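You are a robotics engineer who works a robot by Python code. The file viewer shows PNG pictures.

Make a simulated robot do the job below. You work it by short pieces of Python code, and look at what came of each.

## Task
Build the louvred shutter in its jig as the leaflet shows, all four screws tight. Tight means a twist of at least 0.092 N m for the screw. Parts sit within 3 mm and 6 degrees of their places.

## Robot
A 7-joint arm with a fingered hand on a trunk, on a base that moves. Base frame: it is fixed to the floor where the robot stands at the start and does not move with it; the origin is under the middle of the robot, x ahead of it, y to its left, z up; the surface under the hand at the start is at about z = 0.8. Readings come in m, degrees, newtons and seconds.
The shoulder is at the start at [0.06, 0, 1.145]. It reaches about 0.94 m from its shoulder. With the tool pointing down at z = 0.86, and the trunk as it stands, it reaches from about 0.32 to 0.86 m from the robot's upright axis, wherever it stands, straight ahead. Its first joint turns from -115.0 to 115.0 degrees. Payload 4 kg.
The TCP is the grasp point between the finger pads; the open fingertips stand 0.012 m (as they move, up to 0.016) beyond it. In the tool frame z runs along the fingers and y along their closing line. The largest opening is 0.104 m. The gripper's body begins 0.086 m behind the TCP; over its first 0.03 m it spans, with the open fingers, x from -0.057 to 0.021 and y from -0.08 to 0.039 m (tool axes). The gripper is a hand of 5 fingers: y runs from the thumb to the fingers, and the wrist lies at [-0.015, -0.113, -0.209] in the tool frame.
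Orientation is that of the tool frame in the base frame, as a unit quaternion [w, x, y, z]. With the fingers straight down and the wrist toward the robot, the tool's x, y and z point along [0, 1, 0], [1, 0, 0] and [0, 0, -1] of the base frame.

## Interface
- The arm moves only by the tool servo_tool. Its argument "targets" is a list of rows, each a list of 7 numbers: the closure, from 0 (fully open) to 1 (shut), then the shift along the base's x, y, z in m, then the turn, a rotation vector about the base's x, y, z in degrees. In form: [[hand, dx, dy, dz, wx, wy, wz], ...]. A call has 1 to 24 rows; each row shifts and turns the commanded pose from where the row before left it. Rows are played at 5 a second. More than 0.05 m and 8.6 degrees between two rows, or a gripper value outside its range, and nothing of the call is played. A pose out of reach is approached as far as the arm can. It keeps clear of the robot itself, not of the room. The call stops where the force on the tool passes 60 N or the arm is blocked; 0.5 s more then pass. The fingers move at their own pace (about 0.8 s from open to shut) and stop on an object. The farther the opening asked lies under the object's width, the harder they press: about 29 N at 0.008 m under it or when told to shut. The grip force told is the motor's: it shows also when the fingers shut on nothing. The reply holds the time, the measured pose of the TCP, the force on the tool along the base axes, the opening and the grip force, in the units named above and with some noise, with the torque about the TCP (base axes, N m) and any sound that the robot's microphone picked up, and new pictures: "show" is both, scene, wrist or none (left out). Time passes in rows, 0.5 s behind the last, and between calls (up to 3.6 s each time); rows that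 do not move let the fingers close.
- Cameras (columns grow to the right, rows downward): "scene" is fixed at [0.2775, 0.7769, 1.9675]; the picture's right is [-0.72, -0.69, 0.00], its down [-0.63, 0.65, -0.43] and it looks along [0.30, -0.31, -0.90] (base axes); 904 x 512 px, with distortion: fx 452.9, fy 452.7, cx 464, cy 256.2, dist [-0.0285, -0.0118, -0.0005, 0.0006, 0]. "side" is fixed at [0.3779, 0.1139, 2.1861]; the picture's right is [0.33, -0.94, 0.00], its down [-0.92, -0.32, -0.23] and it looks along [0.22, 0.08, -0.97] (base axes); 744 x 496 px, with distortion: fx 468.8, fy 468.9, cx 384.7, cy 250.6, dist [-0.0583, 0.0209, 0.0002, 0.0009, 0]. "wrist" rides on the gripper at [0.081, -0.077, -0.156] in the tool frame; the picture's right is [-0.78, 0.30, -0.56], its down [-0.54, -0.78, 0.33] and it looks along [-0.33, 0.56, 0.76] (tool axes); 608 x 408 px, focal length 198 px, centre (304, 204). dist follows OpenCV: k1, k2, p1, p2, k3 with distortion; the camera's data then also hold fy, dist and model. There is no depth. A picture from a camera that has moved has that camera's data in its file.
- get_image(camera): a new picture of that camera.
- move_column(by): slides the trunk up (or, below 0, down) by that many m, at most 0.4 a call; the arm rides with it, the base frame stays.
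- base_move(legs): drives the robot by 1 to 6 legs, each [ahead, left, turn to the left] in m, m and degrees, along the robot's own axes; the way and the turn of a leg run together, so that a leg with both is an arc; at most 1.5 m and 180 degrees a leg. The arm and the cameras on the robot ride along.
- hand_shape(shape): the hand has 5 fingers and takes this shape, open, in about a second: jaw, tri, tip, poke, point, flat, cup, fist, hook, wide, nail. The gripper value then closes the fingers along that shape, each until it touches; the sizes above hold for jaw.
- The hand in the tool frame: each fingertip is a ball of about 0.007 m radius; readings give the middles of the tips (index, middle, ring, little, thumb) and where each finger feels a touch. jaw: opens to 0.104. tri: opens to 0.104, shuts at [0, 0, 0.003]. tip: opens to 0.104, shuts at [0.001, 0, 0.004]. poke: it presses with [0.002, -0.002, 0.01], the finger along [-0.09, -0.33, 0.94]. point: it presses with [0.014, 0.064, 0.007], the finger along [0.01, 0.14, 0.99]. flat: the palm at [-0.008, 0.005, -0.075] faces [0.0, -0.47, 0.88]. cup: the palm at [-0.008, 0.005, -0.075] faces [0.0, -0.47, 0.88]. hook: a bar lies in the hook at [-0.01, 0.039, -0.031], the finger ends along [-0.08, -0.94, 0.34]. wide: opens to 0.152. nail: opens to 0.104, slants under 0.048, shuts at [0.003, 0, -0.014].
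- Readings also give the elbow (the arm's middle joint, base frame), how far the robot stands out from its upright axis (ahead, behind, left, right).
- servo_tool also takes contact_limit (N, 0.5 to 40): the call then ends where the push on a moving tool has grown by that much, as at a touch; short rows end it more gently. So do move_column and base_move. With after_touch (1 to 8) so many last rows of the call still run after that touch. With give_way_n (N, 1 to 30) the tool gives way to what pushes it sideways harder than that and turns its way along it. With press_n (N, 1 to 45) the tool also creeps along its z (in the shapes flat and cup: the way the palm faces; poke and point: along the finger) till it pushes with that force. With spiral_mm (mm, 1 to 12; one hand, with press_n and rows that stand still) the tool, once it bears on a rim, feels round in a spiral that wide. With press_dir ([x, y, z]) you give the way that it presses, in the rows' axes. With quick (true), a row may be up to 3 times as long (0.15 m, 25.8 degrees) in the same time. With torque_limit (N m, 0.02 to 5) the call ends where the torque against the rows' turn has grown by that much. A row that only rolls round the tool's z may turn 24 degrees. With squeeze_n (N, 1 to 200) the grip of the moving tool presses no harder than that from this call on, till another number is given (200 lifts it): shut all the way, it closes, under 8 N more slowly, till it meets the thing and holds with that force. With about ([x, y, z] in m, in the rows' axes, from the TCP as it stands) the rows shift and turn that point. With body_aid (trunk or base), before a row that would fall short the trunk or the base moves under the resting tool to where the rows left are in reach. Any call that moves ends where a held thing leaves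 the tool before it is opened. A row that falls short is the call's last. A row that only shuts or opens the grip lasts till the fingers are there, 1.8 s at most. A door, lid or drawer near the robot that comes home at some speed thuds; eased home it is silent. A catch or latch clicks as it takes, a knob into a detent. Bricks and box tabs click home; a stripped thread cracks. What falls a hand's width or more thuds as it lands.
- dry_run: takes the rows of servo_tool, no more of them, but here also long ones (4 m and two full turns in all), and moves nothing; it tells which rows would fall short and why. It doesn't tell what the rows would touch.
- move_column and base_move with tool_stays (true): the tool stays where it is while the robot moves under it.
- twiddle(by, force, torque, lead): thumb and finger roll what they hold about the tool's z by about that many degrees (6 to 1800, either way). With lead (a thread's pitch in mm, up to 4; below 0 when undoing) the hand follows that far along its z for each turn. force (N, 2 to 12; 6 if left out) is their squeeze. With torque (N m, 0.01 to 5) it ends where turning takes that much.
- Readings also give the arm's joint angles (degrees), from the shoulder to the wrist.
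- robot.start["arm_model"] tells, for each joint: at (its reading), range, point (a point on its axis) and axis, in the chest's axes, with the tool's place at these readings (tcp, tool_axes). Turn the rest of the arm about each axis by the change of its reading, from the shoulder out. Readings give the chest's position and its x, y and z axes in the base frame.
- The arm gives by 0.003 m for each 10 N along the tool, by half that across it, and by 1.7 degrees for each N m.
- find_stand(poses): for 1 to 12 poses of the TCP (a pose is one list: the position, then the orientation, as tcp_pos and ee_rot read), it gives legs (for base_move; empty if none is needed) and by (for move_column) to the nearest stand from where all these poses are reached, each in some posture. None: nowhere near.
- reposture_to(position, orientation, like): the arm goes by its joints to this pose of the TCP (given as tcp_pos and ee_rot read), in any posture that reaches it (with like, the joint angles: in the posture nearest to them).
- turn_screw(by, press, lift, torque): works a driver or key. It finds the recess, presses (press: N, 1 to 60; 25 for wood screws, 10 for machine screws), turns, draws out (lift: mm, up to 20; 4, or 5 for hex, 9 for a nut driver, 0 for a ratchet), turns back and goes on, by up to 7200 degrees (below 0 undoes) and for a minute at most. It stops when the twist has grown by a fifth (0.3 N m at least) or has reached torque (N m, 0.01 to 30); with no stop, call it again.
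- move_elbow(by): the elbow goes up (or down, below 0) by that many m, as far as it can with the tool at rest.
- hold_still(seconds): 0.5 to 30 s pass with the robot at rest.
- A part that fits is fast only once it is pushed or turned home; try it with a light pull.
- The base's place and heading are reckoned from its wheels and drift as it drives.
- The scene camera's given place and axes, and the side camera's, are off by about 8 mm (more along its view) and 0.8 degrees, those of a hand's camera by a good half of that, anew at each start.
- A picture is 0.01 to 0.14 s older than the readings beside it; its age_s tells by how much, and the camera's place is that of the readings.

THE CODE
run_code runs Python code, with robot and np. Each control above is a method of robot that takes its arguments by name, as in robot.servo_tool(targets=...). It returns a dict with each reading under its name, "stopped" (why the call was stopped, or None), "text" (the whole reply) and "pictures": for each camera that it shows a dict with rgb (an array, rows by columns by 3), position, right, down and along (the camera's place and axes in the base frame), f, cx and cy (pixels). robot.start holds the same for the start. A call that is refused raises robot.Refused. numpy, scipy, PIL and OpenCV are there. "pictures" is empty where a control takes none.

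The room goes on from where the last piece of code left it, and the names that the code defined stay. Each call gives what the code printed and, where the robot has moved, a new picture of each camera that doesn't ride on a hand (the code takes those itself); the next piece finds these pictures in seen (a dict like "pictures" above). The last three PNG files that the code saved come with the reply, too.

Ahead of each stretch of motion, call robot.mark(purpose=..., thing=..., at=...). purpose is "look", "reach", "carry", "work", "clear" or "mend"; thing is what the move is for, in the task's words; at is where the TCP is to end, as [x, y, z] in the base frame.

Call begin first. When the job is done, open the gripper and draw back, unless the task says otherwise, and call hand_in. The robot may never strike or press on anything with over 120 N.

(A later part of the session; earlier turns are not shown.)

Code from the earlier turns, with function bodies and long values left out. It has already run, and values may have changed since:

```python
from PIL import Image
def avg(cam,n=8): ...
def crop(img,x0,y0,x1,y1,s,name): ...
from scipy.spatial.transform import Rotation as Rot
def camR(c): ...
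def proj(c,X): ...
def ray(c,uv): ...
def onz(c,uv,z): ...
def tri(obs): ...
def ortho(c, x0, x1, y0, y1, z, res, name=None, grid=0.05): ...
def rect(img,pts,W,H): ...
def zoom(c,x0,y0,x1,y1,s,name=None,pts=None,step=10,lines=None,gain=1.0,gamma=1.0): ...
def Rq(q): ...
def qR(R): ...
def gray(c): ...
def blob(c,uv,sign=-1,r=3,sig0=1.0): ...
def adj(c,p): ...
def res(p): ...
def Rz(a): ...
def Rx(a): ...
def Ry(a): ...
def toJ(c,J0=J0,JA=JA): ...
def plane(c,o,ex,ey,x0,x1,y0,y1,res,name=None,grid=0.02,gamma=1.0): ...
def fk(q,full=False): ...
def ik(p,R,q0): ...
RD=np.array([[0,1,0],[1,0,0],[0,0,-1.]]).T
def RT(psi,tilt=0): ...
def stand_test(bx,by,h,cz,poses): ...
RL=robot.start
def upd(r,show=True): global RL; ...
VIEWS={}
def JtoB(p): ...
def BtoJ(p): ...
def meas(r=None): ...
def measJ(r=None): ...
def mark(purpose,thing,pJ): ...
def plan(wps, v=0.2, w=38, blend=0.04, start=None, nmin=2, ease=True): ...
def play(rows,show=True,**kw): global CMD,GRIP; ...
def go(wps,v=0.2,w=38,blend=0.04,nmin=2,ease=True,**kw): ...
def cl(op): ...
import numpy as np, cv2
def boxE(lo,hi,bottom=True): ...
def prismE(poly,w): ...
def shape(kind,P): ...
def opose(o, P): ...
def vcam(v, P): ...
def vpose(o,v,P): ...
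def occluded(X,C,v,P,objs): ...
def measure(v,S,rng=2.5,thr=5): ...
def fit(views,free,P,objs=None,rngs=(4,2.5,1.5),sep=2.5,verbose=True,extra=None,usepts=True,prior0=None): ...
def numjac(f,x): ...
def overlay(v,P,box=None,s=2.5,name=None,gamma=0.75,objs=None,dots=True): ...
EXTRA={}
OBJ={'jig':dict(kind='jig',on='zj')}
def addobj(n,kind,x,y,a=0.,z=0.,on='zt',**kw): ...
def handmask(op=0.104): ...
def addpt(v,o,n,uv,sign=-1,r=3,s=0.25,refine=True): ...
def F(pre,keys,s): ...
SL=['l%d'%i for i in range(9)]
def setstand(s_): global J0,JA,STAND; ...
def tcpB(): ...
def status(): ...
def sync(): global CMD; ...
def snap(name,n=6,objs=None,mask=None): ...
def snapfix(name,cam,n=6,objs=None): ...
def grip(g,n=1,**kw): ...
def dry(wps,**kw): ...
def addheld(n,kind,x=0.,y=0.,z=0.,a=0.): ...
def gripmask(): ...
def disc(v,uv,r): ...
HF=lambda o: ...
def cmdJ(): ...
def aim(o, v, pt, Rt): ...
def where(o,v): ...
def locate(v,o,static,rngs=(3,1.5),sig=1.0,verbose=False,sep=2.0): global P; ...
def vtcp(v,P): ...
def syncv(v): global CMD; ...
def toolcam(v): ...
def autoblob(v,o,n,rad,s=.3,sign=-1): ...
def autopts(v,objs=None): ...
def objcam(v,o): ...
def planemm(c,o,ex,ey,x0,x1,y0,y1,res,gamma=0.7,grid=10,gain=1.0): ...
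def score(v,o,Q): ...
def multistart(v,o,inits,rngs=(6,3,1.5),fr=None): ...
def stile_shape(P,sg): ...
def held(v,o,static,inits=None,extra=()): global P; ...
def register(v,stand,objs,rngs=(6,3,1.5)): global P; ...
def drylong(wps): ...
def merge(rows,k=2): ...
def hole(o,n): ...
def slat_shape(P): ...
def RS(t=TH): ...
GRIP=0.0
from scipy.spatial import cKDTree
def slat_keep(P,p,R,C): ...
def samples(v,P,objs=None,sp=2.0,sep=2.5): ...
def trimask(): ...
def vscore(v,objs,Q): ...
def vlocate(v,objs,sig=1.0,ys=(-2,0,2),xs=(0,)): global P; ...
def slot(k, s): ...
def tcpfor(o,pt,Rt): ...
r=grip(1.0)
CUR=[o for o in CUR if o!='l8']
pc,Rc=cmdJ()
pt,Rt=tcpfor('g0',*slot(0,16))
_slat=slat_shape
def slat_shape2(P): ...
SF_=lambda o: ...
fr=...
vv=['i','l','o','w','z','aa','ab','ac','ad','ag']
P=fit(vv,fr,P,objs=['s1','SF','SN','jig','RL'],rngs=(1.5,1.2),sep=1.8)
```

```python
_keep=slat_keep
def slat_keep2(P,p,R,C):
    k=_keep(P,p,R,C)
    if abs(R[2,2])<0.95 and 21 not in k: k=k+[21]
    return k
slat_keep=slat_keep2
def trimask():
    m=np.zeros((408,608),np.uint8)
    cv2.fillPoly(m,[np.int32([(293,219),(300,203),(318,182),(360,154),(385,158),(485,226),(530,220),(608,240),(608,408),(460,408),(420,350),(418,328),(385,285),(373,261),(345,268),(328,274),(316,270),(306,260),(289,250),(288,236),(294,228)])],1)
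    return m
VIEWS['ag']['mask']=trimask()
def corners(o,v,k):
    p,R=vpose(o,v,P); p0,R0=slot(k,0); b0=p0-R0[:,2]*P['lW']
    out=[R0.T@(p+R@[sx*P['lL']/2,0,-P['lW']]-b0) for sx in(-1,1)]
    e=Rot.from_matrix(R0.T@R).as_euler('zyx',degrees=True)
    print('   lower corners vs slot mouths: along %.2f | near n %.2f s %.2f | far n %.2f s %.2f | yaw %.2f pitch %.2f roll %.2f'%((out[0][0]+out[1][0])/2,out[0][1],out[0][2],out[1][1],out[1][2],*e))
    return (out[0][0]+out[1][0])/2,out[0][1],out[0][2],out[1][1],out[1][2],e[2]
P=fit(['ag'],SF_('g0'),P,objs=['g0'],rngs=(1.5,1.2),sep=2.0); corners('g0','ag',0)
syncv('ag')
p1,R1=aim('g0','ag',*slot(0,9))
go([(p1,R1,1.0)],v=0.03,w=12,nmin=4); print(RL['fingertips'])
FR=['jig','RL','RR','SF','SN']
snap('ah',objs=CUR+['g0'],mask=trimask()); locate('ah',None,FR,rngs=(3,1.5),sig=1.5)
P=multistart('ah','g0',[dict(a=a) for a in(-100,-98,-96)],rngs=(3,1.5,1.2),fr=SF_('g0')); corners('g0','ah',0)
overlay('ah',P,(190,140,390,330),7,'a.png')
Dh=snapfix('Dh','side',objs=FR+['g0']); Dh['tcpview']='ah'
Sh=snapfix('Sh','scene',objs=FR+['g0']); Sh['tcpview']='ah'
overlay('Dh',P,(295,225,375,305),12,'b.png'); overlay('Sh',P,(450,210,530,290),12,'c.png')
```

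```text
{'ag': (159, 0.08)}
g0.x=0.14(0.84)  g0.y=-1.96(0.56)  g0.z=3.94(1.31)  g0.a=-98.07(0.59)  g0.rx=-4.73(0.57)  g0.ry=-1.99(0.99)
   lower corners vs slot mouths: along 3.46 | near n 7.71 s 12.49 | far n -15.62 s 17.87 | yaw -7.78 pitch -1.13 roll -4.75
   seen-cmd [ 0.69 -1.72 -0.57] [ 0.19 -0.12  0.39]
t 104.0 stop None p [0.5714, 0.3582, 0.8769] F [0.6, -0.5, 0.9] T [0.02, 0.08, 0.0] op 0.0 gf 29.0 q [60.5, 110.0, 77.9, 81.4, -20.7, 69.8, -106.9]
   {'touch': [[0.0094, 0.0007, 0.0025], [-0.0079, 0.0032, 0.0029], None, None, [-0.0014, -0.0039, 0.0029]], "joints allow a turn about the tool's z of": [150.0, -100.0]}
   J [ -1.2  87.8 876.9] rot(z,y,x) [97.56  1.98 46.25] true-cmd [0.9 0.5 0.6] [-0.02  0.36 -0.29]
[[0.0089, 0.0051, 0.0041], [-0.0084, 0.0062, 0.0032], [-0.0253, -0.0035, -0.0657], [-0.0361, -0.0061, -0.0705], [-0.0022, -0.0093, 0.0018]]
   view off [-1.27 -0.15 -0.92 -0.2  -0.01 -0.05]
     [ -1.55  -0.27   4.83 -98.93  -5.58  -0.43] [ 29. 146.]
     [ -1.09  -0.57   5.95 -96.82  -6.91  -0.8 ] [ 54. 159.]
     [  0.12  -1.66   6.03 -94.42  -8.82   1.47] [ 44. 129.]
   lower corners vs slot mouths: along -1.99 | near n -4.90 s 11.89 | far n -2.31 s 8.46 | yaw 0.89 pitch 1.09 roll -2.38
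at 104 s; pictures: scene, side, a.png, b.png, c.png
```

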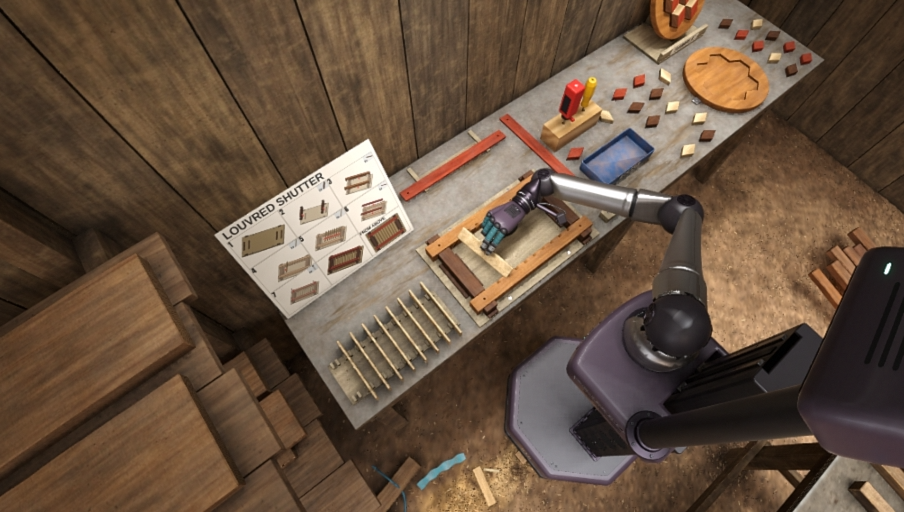

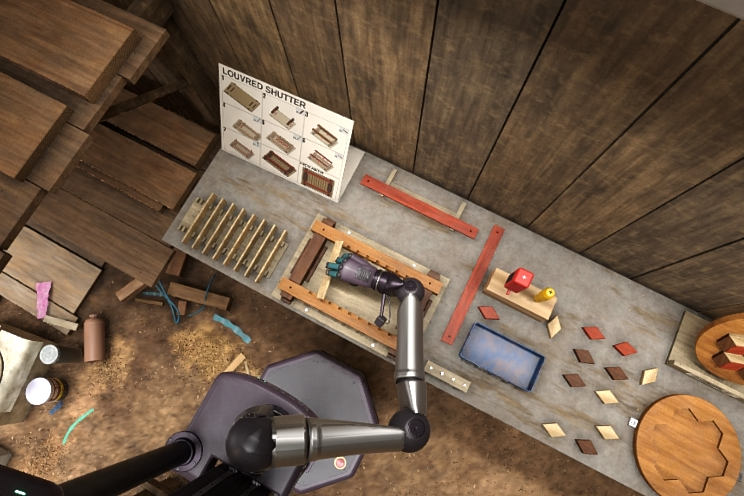

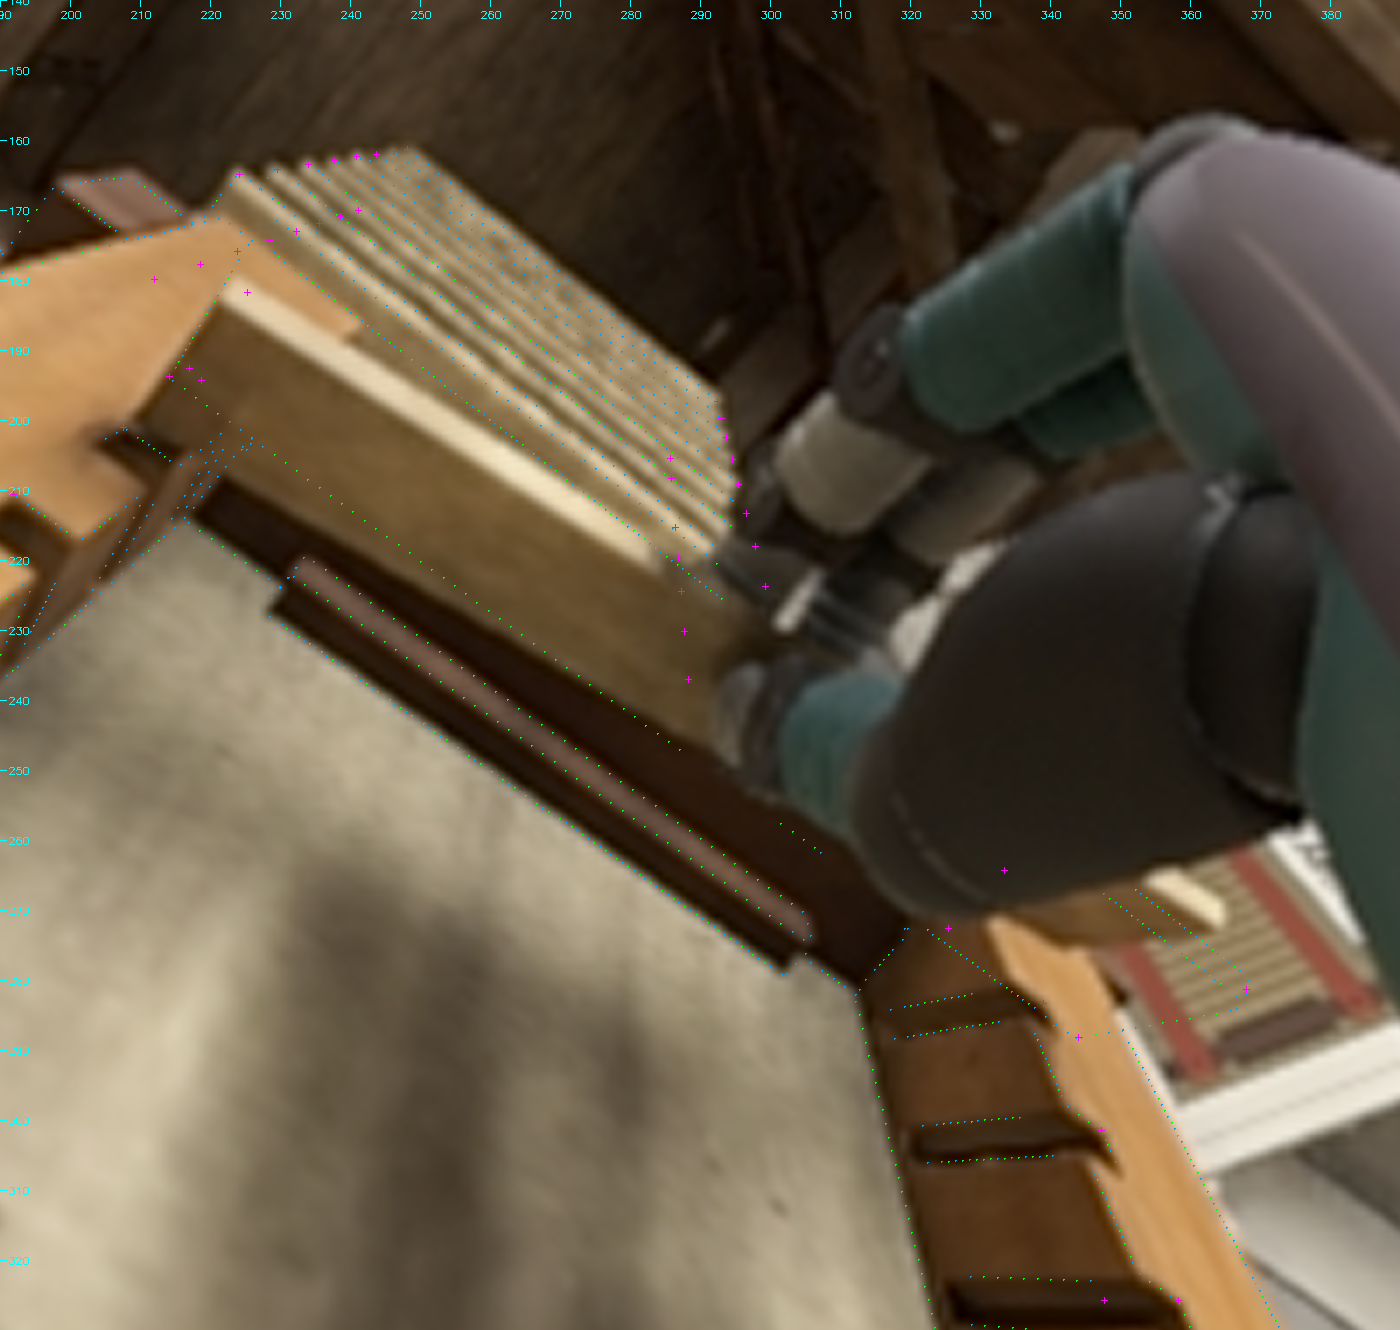

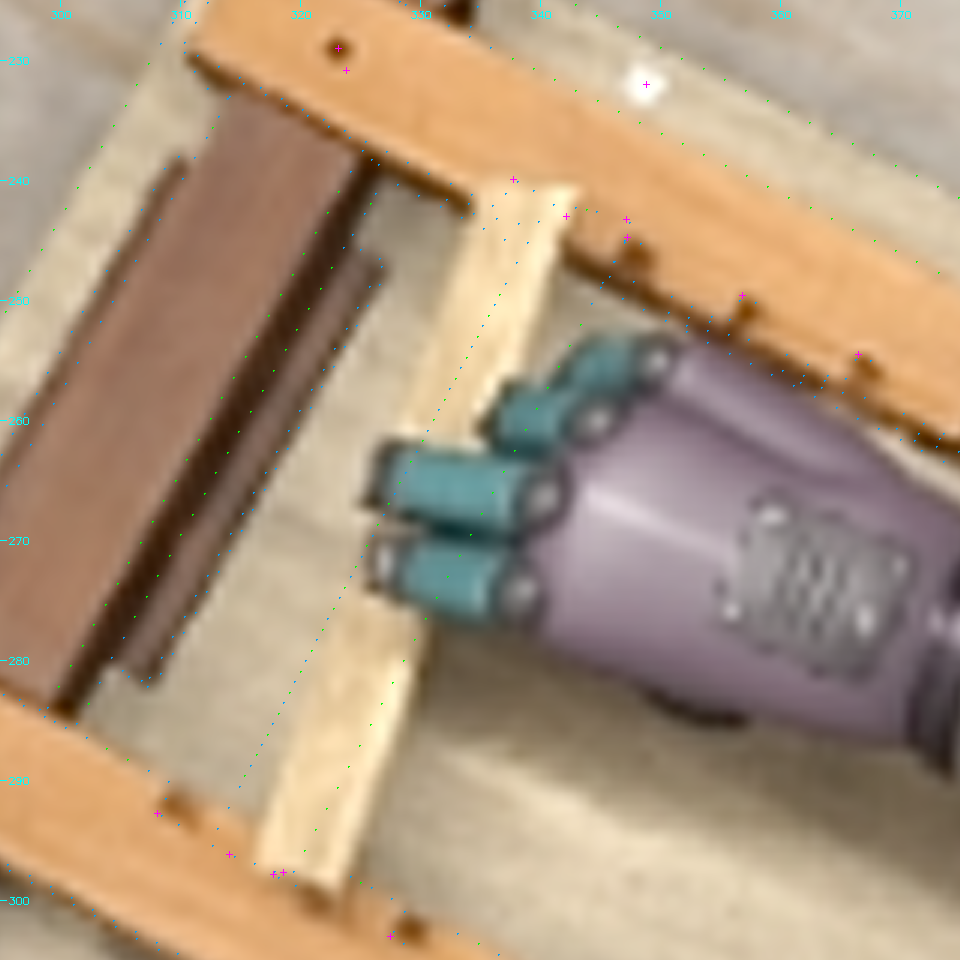

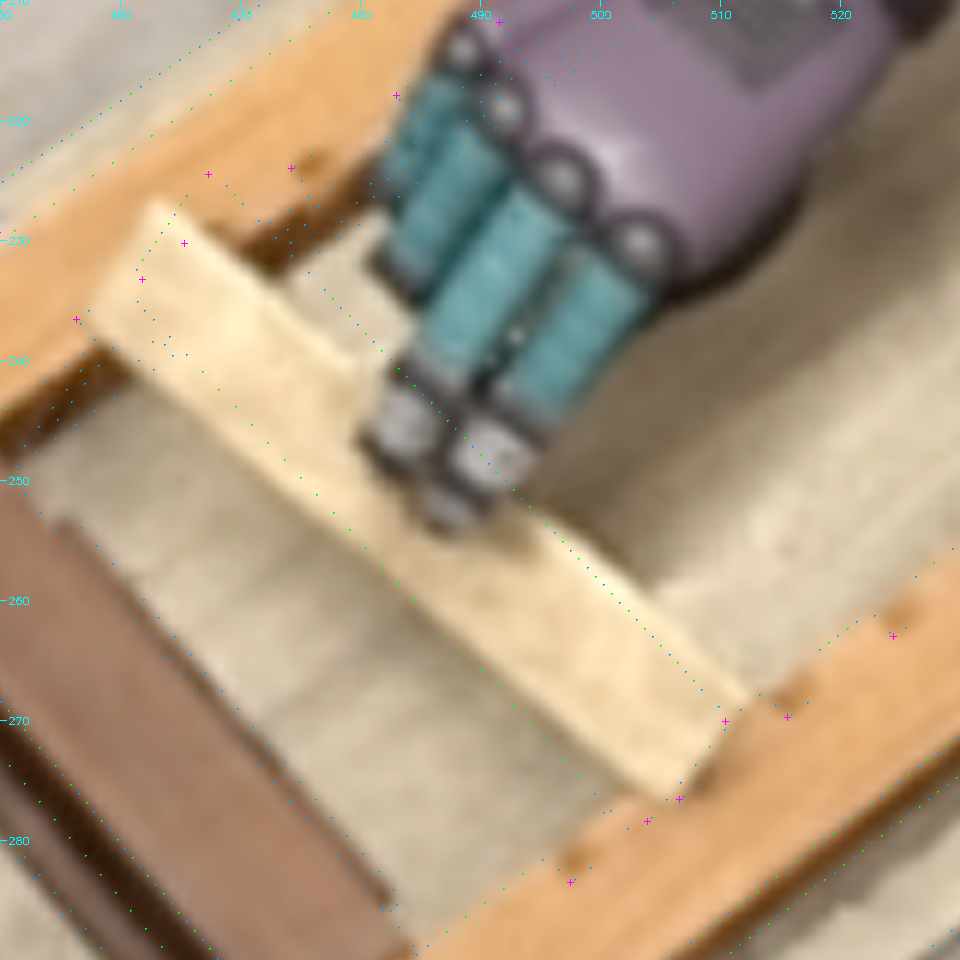

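```python
def edgeimg(v):
    c=VIEWS[v]
    if 'gx' not in c:
        im=cv2.GaussianBlur(c['f32'].astype(np.float32),(0,0),0.9); im=np.sqrt(im+8)*16
        c['gx']=cv2.Sobel(im,cv2.CV_32F,1,0,ksize=3)/8; c['gy']=cv2.Sobel(im,cv2.CV_32F,0,1,ksize=3)/8
    return c['gx'],c['gy']
def slat_search(v,o,ar=(-104,-76),n=6000,seed=0):
    gx,gy=edgeimg(v); c=toolcam(v); m=VIEWS[v]['mask']; t,ch,h,W,L=P['lT']/2,P['lC'],P['lH'],P['lW'],P['lL']/2
    segs=[((-L,t-ch,0),(L,t-ch,0),40),((-L,ch-t,0),(L,ch-t,0),40),((-L,-t,h-W),(L,-t,h-W),40),((-L,-t,-h),(-L,-t,h-W),14),((L,-t,-h),(L,-t,h-W),14)]
    X=np.vstack([np.linspace(a,b,k+2)[1:-1] for a,b,k in segs]); T=np.vstack([np.tile((np.array(b)-a)/np.linalg.norm(np.array(b)-a),(k,1)) for a,b,k in segs])
    wt=np.concatenate([np.full(k,1. if k>20 else 1.5) for a,b,k in segs])
    def sc(Z):
        R=RD.T@Rot.from_euler('ZYX',Z[:,[3,5,4]],degrees=True).as_matrix(); p=Z[:,:3]@RD
        Y=np.einsum('nij,kj->nki',R,X)+p[:,None]; uv=proj(c,Y); d=proj(c,Y+np.einsum('nij,kj->nki',R,T)*.1)-uv; d/=np.linalg.norm(d,axis=-1,keepdims=True)
        u,w=uv[...,0].astype(np.float32),uv[...,1].astype(np.float32)
        g=np.linalg.norm(cv2.remap(gx,u,w,cv2.INTER_LINEAR)*-d[...,1:2]+cv2.remap(gy,u,w,cv2.INTER_LINEAR)*d[...,0:1],axis=-1)
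        ok=cv2.remap(m,u,w,cv2.INTER_NEAREST)==0
        return (np.where(ok,np.sqrt(np.minimum(g,40)),2.5)*wt).sum(1)-0.5*3*(((Z[:,0]+1)/1.5)**2+((Z[:,1]+1)/2.5)**2+((Z[:,2]-P[o+'.z0'])/1.5)**2+(Z[:,5]/2.5)**2)
    rs=np.random.RandomState(seed)
    Z=np.c_[rs.normal(-1,1.2,n),rs.normal(-1,2,n),rs.normal(P[o+'.z0'],1,n),rs.uniform(*ar,n),rs.normal(-2,5,n),rs.normal(0,1.5,n)]
    sg=np.array([.6,.8,.6,.8,2,.8])
    for it in range(9):
        s_=sc(Z); top=Z[np.argsort(-s_)[:60]]
        Z=np.vstack([top,np.repeat(top,30,0)+rs.normal(size=(1800,6))*sg*0.8**it])
    s_=sc(Z); z=Z[np.argmax(s_)]
    P.update(zip([o+'.'+k for k in 'x y z a rx ry'.split()],map(float,z))); return z,s_.max()
def slatfit(v,o,k,views=(),show=True):
    global P
    z,s_=slat_search(v,o)
    fr={o+'.x':1.0,o+'.y':2.5,o+'.z':1.0,o+'.a':8,o+'.rx':6,o+'.ry':2}; pri={o+'.x':-1.,o+'.y':-1.,o+'.z':P[o+'.z0'],o+'.ry':0.}
    P=fit([v]+list(views),fr,P,objs=[o],rngs=(1.5,1.2),sep=2.0,prior0=pri,verbose=show)
    return corners(o,v,k)
P['g0.z0']=4.7
slatfit('ah','g0',0)
overlay('ah',P,(190,140,390,330),7,'a.png')
overlay('Dh',P,(295,225,375,305),12,'b.png'); overlay('Sh',P,(450,210,530,290),12,'c.png')
```

```text
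{'ah': (135, 0.12)}
g0.x=-0.62(0.44)  g0.y=-1.88(0.37)  g0.z=4.48(0.80)  g0.a=-88.79(0.37)  g0.rx=-3.62(0.47)  g0.ry=3.02(0.77)
   lower corners vs slot mouths: along -2.89 | near n -14.98 s 15.33 | far n 12.84 s 2.25 | yaw 9.11 pitch 4.42 roll 0.47
at 104 s; pictures: a.png, b.png, c.png
```

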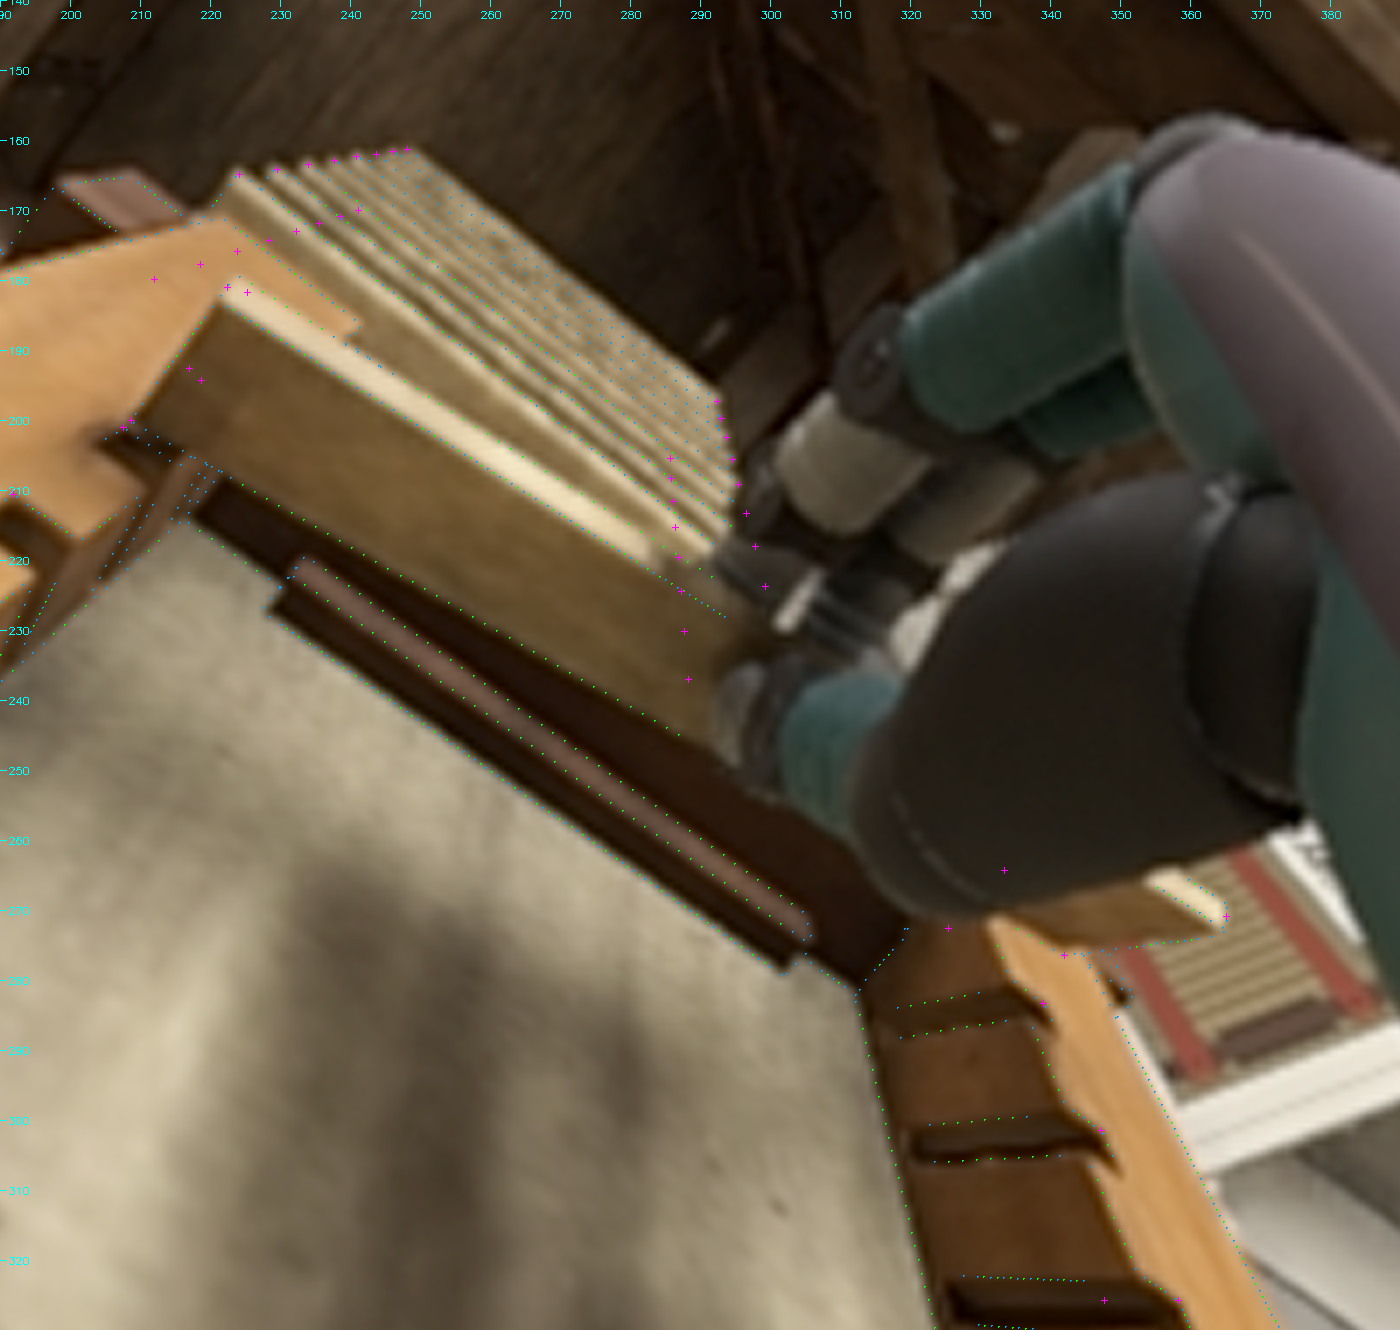

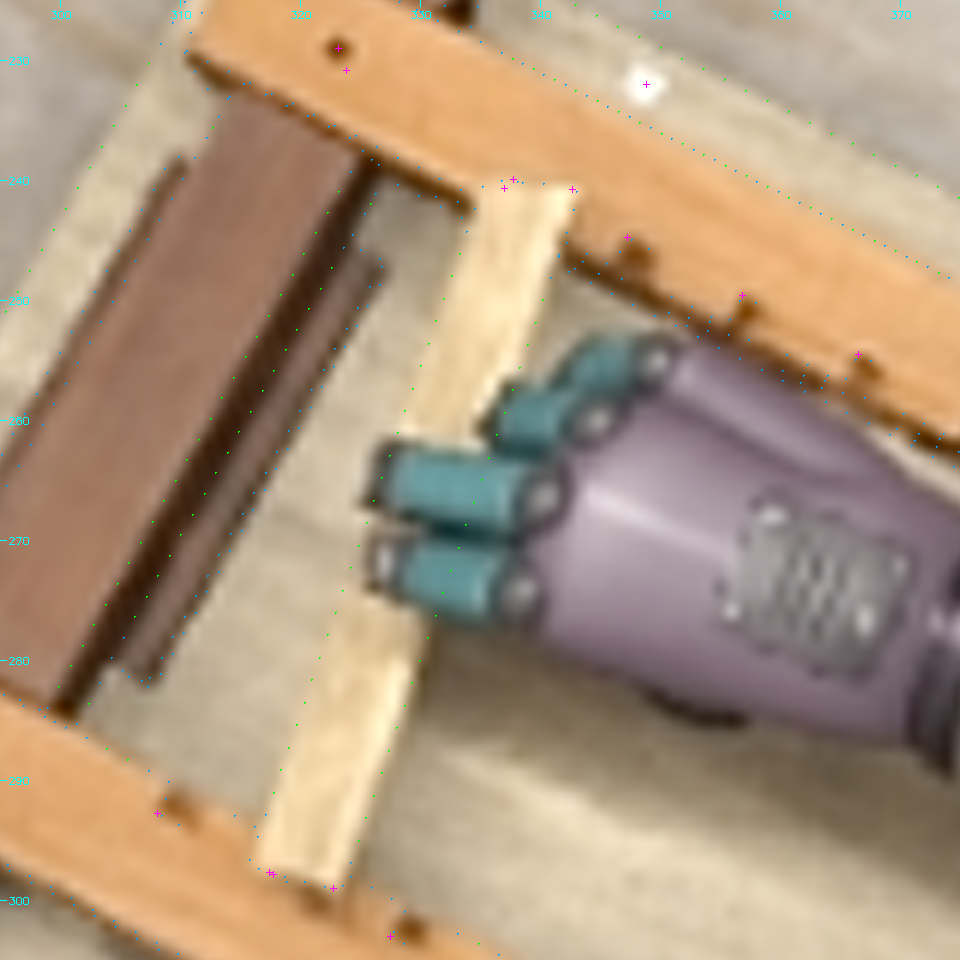

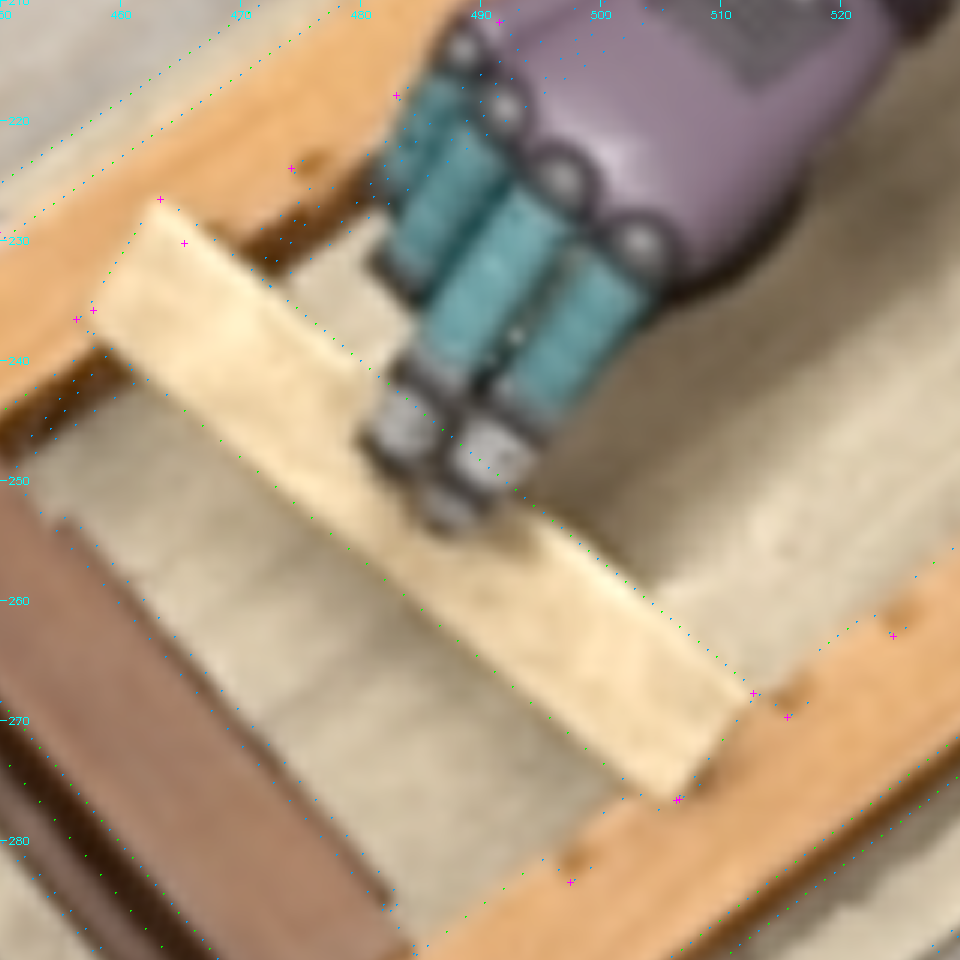

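```python
import inspect
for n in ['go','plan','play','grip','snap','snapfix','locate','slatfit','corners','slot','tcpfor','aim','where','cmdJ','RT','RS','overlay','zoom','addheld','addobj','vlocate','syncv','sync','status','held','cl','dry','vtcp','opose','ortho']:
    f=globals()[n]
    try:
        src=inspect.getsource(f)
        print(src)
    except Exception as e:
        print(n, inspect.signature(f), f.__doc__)
print(CUR, GRIP)
status()
```

```text
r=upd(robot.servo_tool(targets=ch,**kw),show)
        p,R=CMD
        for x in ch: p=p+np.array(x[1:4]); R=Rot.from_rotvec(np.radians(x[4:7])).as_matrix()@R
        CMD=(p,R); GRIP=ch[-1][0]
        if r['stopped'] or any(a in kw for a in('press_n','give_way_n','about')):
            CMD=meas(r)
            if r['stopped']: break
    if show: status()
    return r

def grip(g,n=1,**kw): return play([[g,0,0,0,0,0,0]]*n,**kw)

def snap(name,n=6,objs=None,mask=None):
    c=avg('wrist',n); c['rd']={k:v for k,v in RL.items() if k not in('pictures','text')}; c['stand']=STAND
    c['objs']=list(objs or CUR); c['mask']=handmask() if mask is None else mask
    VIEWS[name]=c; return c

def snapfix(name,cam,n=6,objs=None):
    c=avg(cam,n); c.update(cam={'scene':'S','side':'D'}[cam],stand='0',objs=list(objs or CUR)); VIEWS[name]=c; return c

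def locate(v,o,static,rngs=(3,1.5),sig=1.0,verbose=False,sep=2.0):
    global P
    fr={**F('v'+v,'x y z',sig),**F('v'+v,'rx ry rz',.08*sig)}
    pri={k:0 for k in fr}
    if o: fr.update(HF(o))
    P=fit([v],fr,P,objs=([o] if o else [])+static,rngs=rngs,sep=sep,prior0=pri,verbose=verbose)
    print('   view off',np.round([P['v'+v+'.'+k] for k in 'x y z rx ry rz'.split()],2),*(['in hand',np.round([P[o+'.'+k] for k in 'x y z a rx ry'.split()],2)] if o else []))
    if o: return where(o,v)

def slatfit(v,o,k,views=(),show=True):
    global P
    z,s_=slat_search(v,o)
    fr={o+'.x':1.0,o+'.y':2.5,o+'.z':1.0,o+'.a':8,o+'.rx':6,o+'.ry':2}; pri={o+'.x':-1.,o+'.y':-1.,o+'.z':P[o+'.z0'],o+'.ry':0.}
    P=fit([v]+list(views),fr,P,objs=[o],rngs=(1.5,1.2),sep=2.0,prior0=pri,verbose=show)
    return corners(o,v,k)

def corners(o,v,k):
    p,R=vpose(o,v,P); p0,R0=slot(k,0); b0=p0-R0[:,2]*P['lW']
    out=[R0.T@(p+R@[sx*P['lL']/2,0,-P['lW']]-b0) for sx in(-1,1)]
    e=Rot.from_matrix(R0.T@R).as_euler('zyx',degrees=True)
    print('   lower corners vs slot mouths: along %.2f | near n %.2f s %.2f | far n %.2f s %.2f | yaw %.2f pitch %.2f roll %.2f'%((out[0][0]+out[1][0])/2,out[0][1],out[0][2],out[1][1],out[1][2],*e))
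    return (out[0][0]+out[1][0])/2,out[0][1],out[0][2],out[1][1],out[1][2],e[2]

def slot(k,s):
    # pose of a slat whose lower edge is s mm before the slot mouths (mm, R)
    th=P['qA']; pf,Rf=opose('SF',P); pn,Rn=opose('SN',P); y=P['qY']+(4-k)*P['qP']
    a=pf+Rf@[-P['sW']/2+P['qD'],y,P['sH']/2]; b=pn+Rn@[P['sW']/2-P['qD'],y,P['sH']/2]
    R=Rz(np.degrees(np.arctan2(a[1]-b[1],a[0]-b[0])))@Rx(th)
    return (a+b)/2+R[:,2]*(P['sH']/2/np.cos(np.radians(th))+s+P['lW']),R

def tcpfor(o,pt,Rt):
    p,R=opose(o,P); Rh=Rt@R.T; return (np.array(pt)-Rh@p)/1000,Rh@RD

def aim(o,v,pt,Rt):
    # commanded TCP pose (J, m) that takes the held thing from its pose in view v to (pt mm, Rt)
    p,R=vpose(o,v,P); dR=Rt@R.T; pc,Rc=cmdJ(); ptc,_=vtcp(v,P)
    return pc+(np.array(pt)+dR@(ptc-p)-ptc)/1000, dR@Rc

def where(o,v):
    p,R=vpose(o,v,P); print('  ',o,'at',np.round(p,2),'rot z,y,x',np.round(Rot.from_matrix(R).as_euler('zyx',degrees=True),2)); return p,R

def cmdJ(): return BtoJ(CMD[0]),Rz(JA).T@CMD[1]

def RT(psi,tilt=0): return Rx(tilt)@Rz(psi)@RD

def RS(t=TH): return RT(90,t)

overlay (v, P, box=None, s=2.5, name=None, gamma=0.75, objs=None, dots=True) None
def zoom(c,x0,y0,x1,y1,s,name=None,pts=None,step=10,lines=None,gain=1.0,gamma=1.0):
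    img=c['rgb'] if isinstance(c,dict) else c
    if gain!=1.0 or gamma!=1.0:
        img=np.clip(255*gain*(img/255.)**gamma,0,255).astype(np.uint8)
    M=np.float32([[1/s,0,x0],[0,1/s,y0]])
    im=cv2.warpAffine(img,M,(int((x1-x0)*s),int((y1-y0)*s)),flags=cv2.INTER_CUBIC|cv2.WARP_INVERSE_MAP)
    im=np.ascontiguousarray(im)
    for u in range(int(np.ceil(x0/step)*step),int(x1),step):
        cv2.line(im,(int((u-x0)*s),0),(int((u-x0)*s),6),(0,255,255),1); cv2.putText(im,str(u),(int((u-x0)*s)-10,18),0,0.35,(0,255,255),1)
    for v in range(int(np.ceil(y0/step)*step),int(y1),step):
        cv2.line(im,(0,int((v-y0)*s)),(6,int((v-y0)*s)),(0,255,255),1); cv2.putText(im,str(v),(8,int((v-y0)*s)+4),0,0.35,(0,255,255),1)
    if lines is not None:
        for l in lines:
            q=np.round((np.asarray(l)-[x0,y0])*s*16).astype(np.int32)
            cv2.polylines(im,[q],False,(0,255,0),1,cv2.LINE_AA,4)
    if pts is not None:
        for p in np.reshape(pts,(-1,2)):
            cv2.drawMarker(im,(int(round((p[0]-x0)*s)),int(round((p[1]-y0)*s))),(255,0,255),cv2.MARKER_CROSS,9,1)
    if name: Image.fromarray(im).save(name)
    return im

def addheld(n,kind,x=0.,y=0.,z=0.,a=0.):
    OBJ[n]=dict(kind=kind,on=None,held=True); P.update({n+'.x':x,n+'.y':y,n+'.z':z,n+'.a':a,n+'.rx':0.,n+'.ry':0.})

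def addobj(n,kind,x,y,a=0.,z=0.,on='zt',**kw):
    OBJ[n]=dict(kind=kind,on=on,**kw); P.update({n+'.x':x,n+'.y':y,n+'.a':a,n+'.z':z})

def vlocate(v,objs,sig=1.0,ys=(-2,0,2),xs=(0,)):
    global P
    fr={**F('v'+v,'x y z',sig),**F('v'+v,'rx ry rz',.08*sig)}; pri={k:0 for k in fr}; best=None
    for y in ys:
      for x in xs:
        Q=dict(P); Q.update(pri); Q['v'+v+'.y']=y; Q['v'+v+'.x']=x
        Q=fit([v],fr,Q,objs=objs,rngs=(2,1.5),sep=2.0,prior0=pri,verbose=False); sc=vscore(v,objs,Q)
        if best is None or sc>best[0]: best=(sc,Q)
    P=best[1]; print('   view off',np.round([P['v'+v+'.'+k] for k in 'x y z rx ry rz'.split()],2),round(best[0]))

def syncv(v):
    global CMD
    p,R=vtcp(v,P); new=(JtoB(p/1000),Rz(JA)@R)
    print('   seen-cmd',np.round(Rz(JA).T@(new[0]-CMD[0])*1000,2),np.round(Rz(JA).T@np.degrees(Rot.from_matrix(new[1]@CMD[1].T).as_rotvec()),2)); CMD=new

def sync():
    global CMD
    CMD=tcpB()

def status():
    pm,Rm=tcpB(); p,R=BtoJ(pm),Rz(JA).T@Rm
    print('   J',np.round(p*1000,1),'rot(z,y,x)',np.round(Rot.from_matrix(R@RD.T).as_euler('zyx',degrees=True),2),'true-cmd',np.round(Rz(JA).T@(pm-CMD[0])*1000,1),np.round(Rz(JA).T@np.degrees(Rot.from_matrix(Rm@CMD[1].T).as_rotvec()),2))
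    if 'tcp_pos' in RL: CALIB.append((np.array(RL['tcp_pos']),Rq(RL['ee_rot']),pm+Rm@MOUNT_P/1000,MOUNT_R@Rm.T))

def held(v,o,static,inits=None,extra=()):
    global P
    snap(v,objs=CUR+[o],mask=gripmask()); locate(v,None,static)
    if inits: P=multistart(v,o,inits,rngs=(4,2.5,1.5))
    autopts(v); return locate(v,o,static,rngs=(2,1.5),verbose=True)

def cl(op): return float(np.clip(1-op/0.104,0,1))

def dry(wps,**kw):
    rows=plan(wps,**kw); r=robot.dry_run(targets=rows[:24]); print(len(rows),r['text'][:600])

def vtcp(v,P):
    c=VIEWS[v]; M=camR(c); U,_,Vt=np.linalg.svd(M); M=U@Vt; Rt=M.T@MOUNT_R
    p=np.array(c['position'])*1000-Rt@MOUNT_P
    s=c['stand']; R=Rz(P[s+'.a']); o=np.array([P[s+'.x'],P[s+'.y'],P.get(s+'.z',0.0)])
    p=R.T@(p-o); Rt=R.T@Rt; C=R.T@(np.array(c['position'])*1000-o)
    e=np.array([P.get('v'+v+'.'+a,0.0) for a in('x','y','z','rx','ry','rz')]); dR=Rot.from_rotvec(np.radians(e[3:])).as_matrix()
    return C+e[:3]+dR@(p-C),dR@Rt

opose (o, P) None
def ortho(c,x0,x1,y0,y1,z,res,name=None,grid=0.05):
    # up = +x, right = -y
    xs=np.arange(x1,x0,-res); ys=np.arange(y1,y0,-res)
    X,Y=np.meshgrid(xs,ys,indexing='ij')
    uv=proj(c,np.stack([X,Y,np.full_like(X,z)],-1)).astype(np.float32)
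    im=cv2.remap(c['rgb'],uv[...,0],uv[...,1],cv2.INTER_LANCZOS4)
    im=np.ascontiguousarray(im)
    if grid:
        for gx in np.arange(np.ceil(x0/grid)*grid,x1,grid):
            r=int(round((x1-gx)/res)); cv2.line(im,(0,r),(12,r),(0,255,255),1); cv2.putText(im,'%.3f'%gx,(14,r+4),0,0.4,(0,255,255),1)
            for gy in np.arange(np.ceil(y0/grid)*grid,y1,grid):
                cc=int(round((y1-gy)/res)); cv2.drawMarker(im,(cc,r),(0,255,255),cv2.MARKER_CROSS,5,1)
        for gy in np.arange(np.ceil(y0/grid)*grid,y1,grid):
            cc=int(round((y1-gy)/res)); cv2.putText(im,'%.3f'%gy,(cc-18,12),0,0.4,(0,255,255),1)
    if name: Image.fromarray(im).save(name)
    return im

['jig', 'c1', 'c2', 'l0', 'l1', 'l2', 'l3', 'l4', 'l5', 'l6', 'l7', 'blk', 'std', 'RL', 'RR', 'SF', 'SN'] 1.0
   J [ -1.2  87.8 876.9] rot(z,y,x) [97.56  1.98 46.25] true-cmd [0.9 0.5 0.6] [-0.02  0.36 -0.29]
at 104 s; pictures: none, as the robot has not moved
```

```python
print(RL['text'])
snap('ai',objs=CUR+['g0'],mask=trimask()); locate('ai',None,FR)
slatfit('ai','g0',0)
overlay('ai',P,(100,60,560,408),2.5,'a.png',objs=['g0','SF','SN','RL'])
Image.fromarray(cv2.resize(VIEWS['ai']['rgb'].astype(np.uint8),None,fx=2,fy=2,interpolation=cv2.INTER_CUBIC)).save('b.png')
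c=avg('scene',4); Image.fromarray(c['rgb'].astype(np.uint8)).save('c.png')
```

```text
time: 104.0
tcp_pos: [0.5714, 0.3582, 0.8769]
ee_rot: [0.035, -0.009, 0.919, 0.392]
ft_force: [0.6, -0.5, 0.9]
torque: [0.02, 0.08, 0.0]
opening: 0.0
grasp_force: 29.0
shape: tri
fingertips: [[0.0089, 0.0051, 0.0041], [-0.0084, 0.0062, 0.0032], [-0.0253, -0.0035, -0.0657], [-0.0361, -0.0061, -0.0705], [-0.0022, -0.0093, 0.0018]]
touch: [[0.0094, 0.0007, 0.0025], [-0.0079, 0.0032, 0.0029], -, -, [-0.0014, -0.0039, 0.0029]]
joint angles: [60.5, 110.0, 77.9, 81.4, -20.7, 69.8, -106.9]
elbow: [0.2564, 0.0235, 1.0285]
joints allow a turn about the tool's z of: [150.0, -100.0]
trunk travel left (down, up): [-0.726, 0.264]
robot x, y, heading: [0.0746, 0.3339, -7.2]
stands out: [0.579, 0.276, 0.276, 0.361]
chest position: [0.0738, 0.3352, 1.1485]
chest axes: [[0.9919, -0.1269, -0.0015], [0.1269, 0.9919, 0.0004], [0.0014, -0.0005, 1.0]]
   view off [-1.28 -0.23 -0.99 -0.17 -0.01 -0.05]
{'ai': (135, 0.11)}
g0.x=-0.60(0.44)  g0.y=-1.89(0.37)  g0.z=4.46(0.80)  g0.a=-88.75(0.36)  g0.rx=-3.62(0.46)  g0.ry=3.08(0.76)
   lower corners vs slot mouths: along -2.94 | near n -15.05 s 15.43 | far n 12.92 s 2.21 | yaw 9.16 pitch 4.47 roll 0.49
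at 104 s; pictures: a.png, b.png, c.png
```

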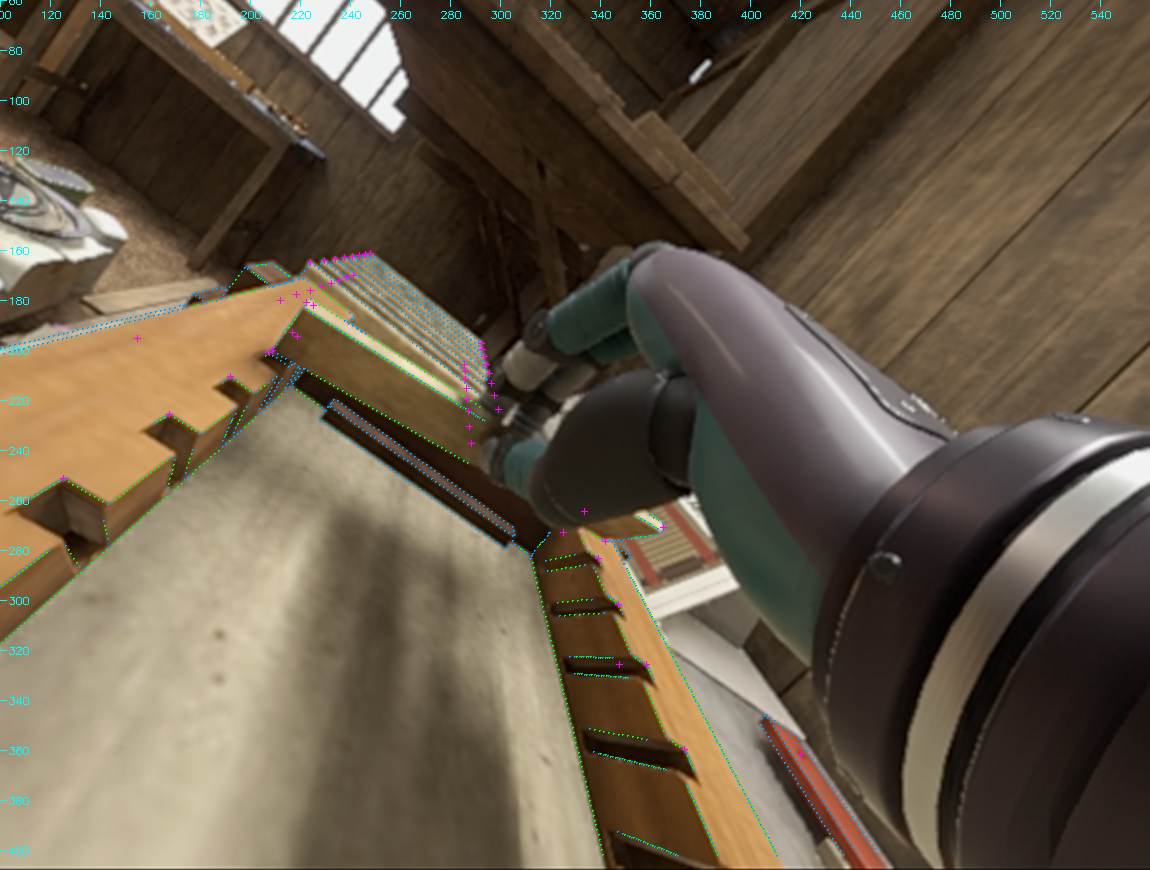

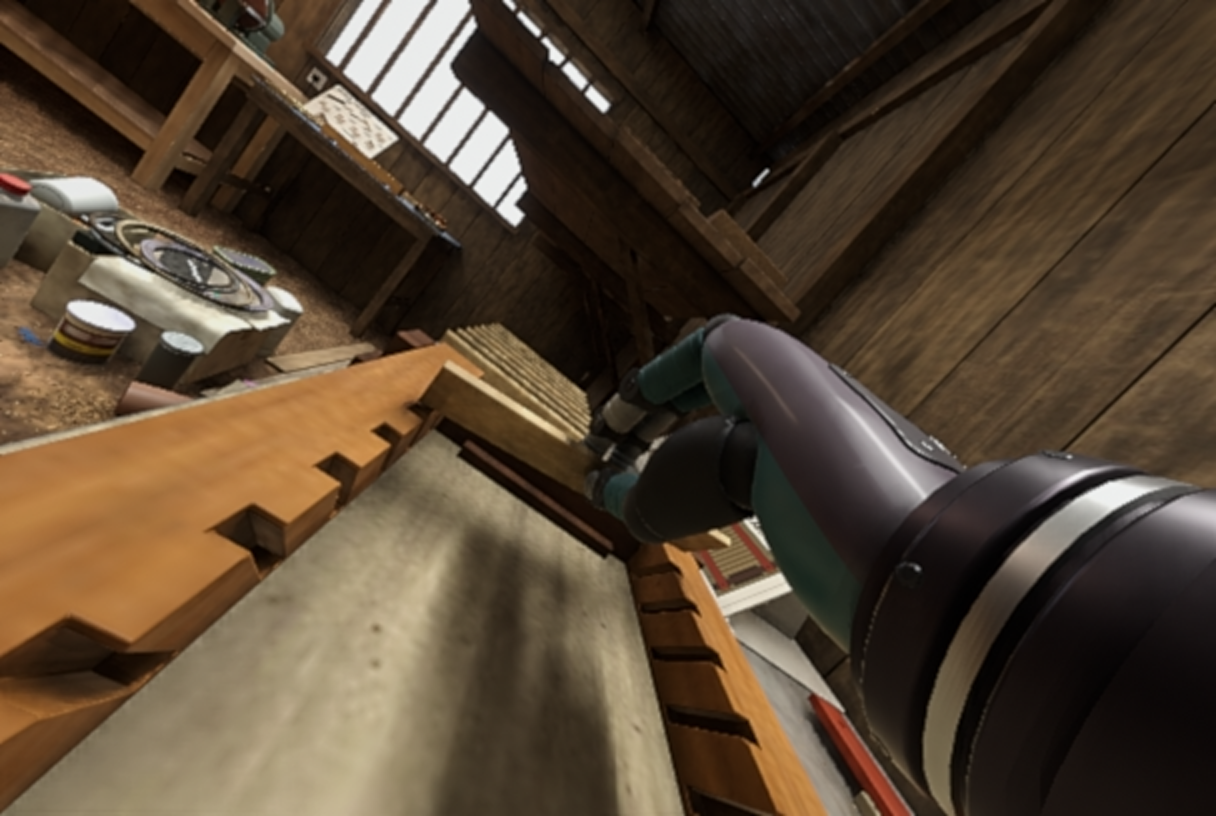

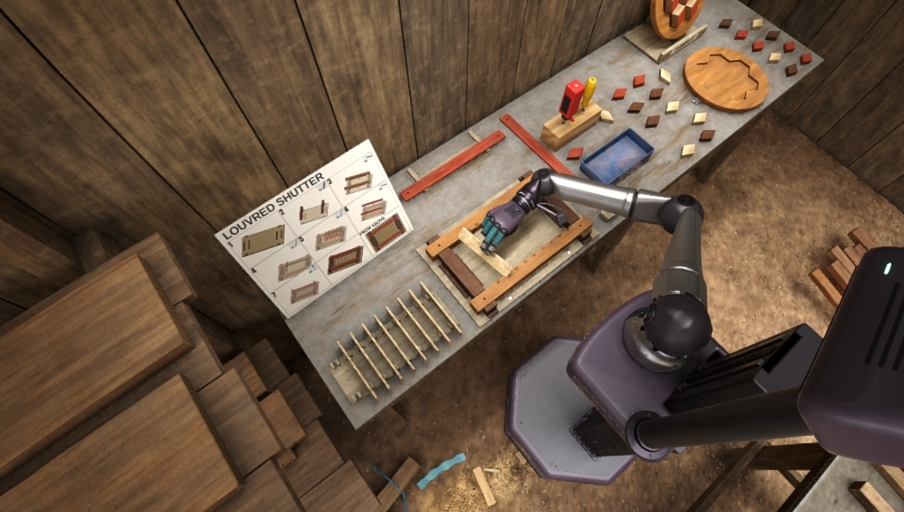

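```python
def tgt(k,s,n=0.,al=0.):
    p,R=slot(k,s); return p+R[:,1]*n+R[:,0]*al,R
def look(v,o,k,**kw):
    snap(v,objs=CUR+[o],mask=trimask()); locate(v,None,FR); return slatfit(v,o,k,**kw)
syncv('ai')
p,R=aim('g0','ai',*tgt(0,8,-1.5))
print(p*1000,Rot.from_matrix(R@RD.T).as_euler('zyx',degrees=True))
mark('carry','first slat',p)
go([(p,R,None)],v=0.03,w=15)
print(RL['ft_force'],RL['fingertips'],RL['touch'])
look('aj','g0',0)
overlay('aj',P,(150,130,420,330),4,'a.png',objs=['g0','SF','SN','RL'])
```

```text
seen-cmd [-0.18  0.06 -0.95] [-0.19  0.35 -0.33]
[ -1.71553276  88.02504298 874.82347238] [88.7022143  -3.12759423 45.14203073]
t 105.5 stop None p [0.5715, 0.3592, 0.8775] F [0.0, 0.3, -0.5] T [-0.02, 0.03, 0.02] op 0.0007 gf 29.4 q [66.2, 110.0, 75.7, 89.0, -20.9, 58.2, -103.2]
   {'touch': [[0.0099, 0.0005, 0.0028], [-0.0097, 0.0023, 0.0034], None, None, [-0.0005, -0.0053, 0.0031]], "joints allow a turn about the tool's z of": [360.0, -110.0]}
   J [ -2.   87.9 876.7] rot(z,y,x) [89.   -3.14 45.25] true-cmd [-0.3 -0.2  1.8] [ 0.09 -0.22  0.2 ]
[0.0, 0.3, -0.5] [[0.0093, 0.006, 0.0029], [-0.0092, 0.0066, 0.0029], [-0.0253, -0.0035, -0.0657], [-0.0361, -0.0061, -0.0705], [-0.0011, -0.009, 0.0027]] [[0.0099, 0.0005, 0.0028], [-0.0097, 0.0023, 0.0034], None, None, [-0.0005, -0.0053, 0.0031]]
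   view off [ 0.04  0.33 -1.84 -0.01 -0.05  0.11]
{'aj': (141, 0.11)}
g0.x=-0.69(0.44)  g0.y=-1.82(0.25)  g0.z=4.60(0.82)  g0.a=-88.58(0.29)  g0.rx=-3.92(0.44)  g0.ry=0.33(0.65)
   lower corners vs slot mouths: along 1.16 | near n -2.04 s 3.79 | far n -0.81 s 12.20 | yaw 0.39 pitch -2.76 roll -0.19
at 105 s; pictures: scene, side, a.png
```

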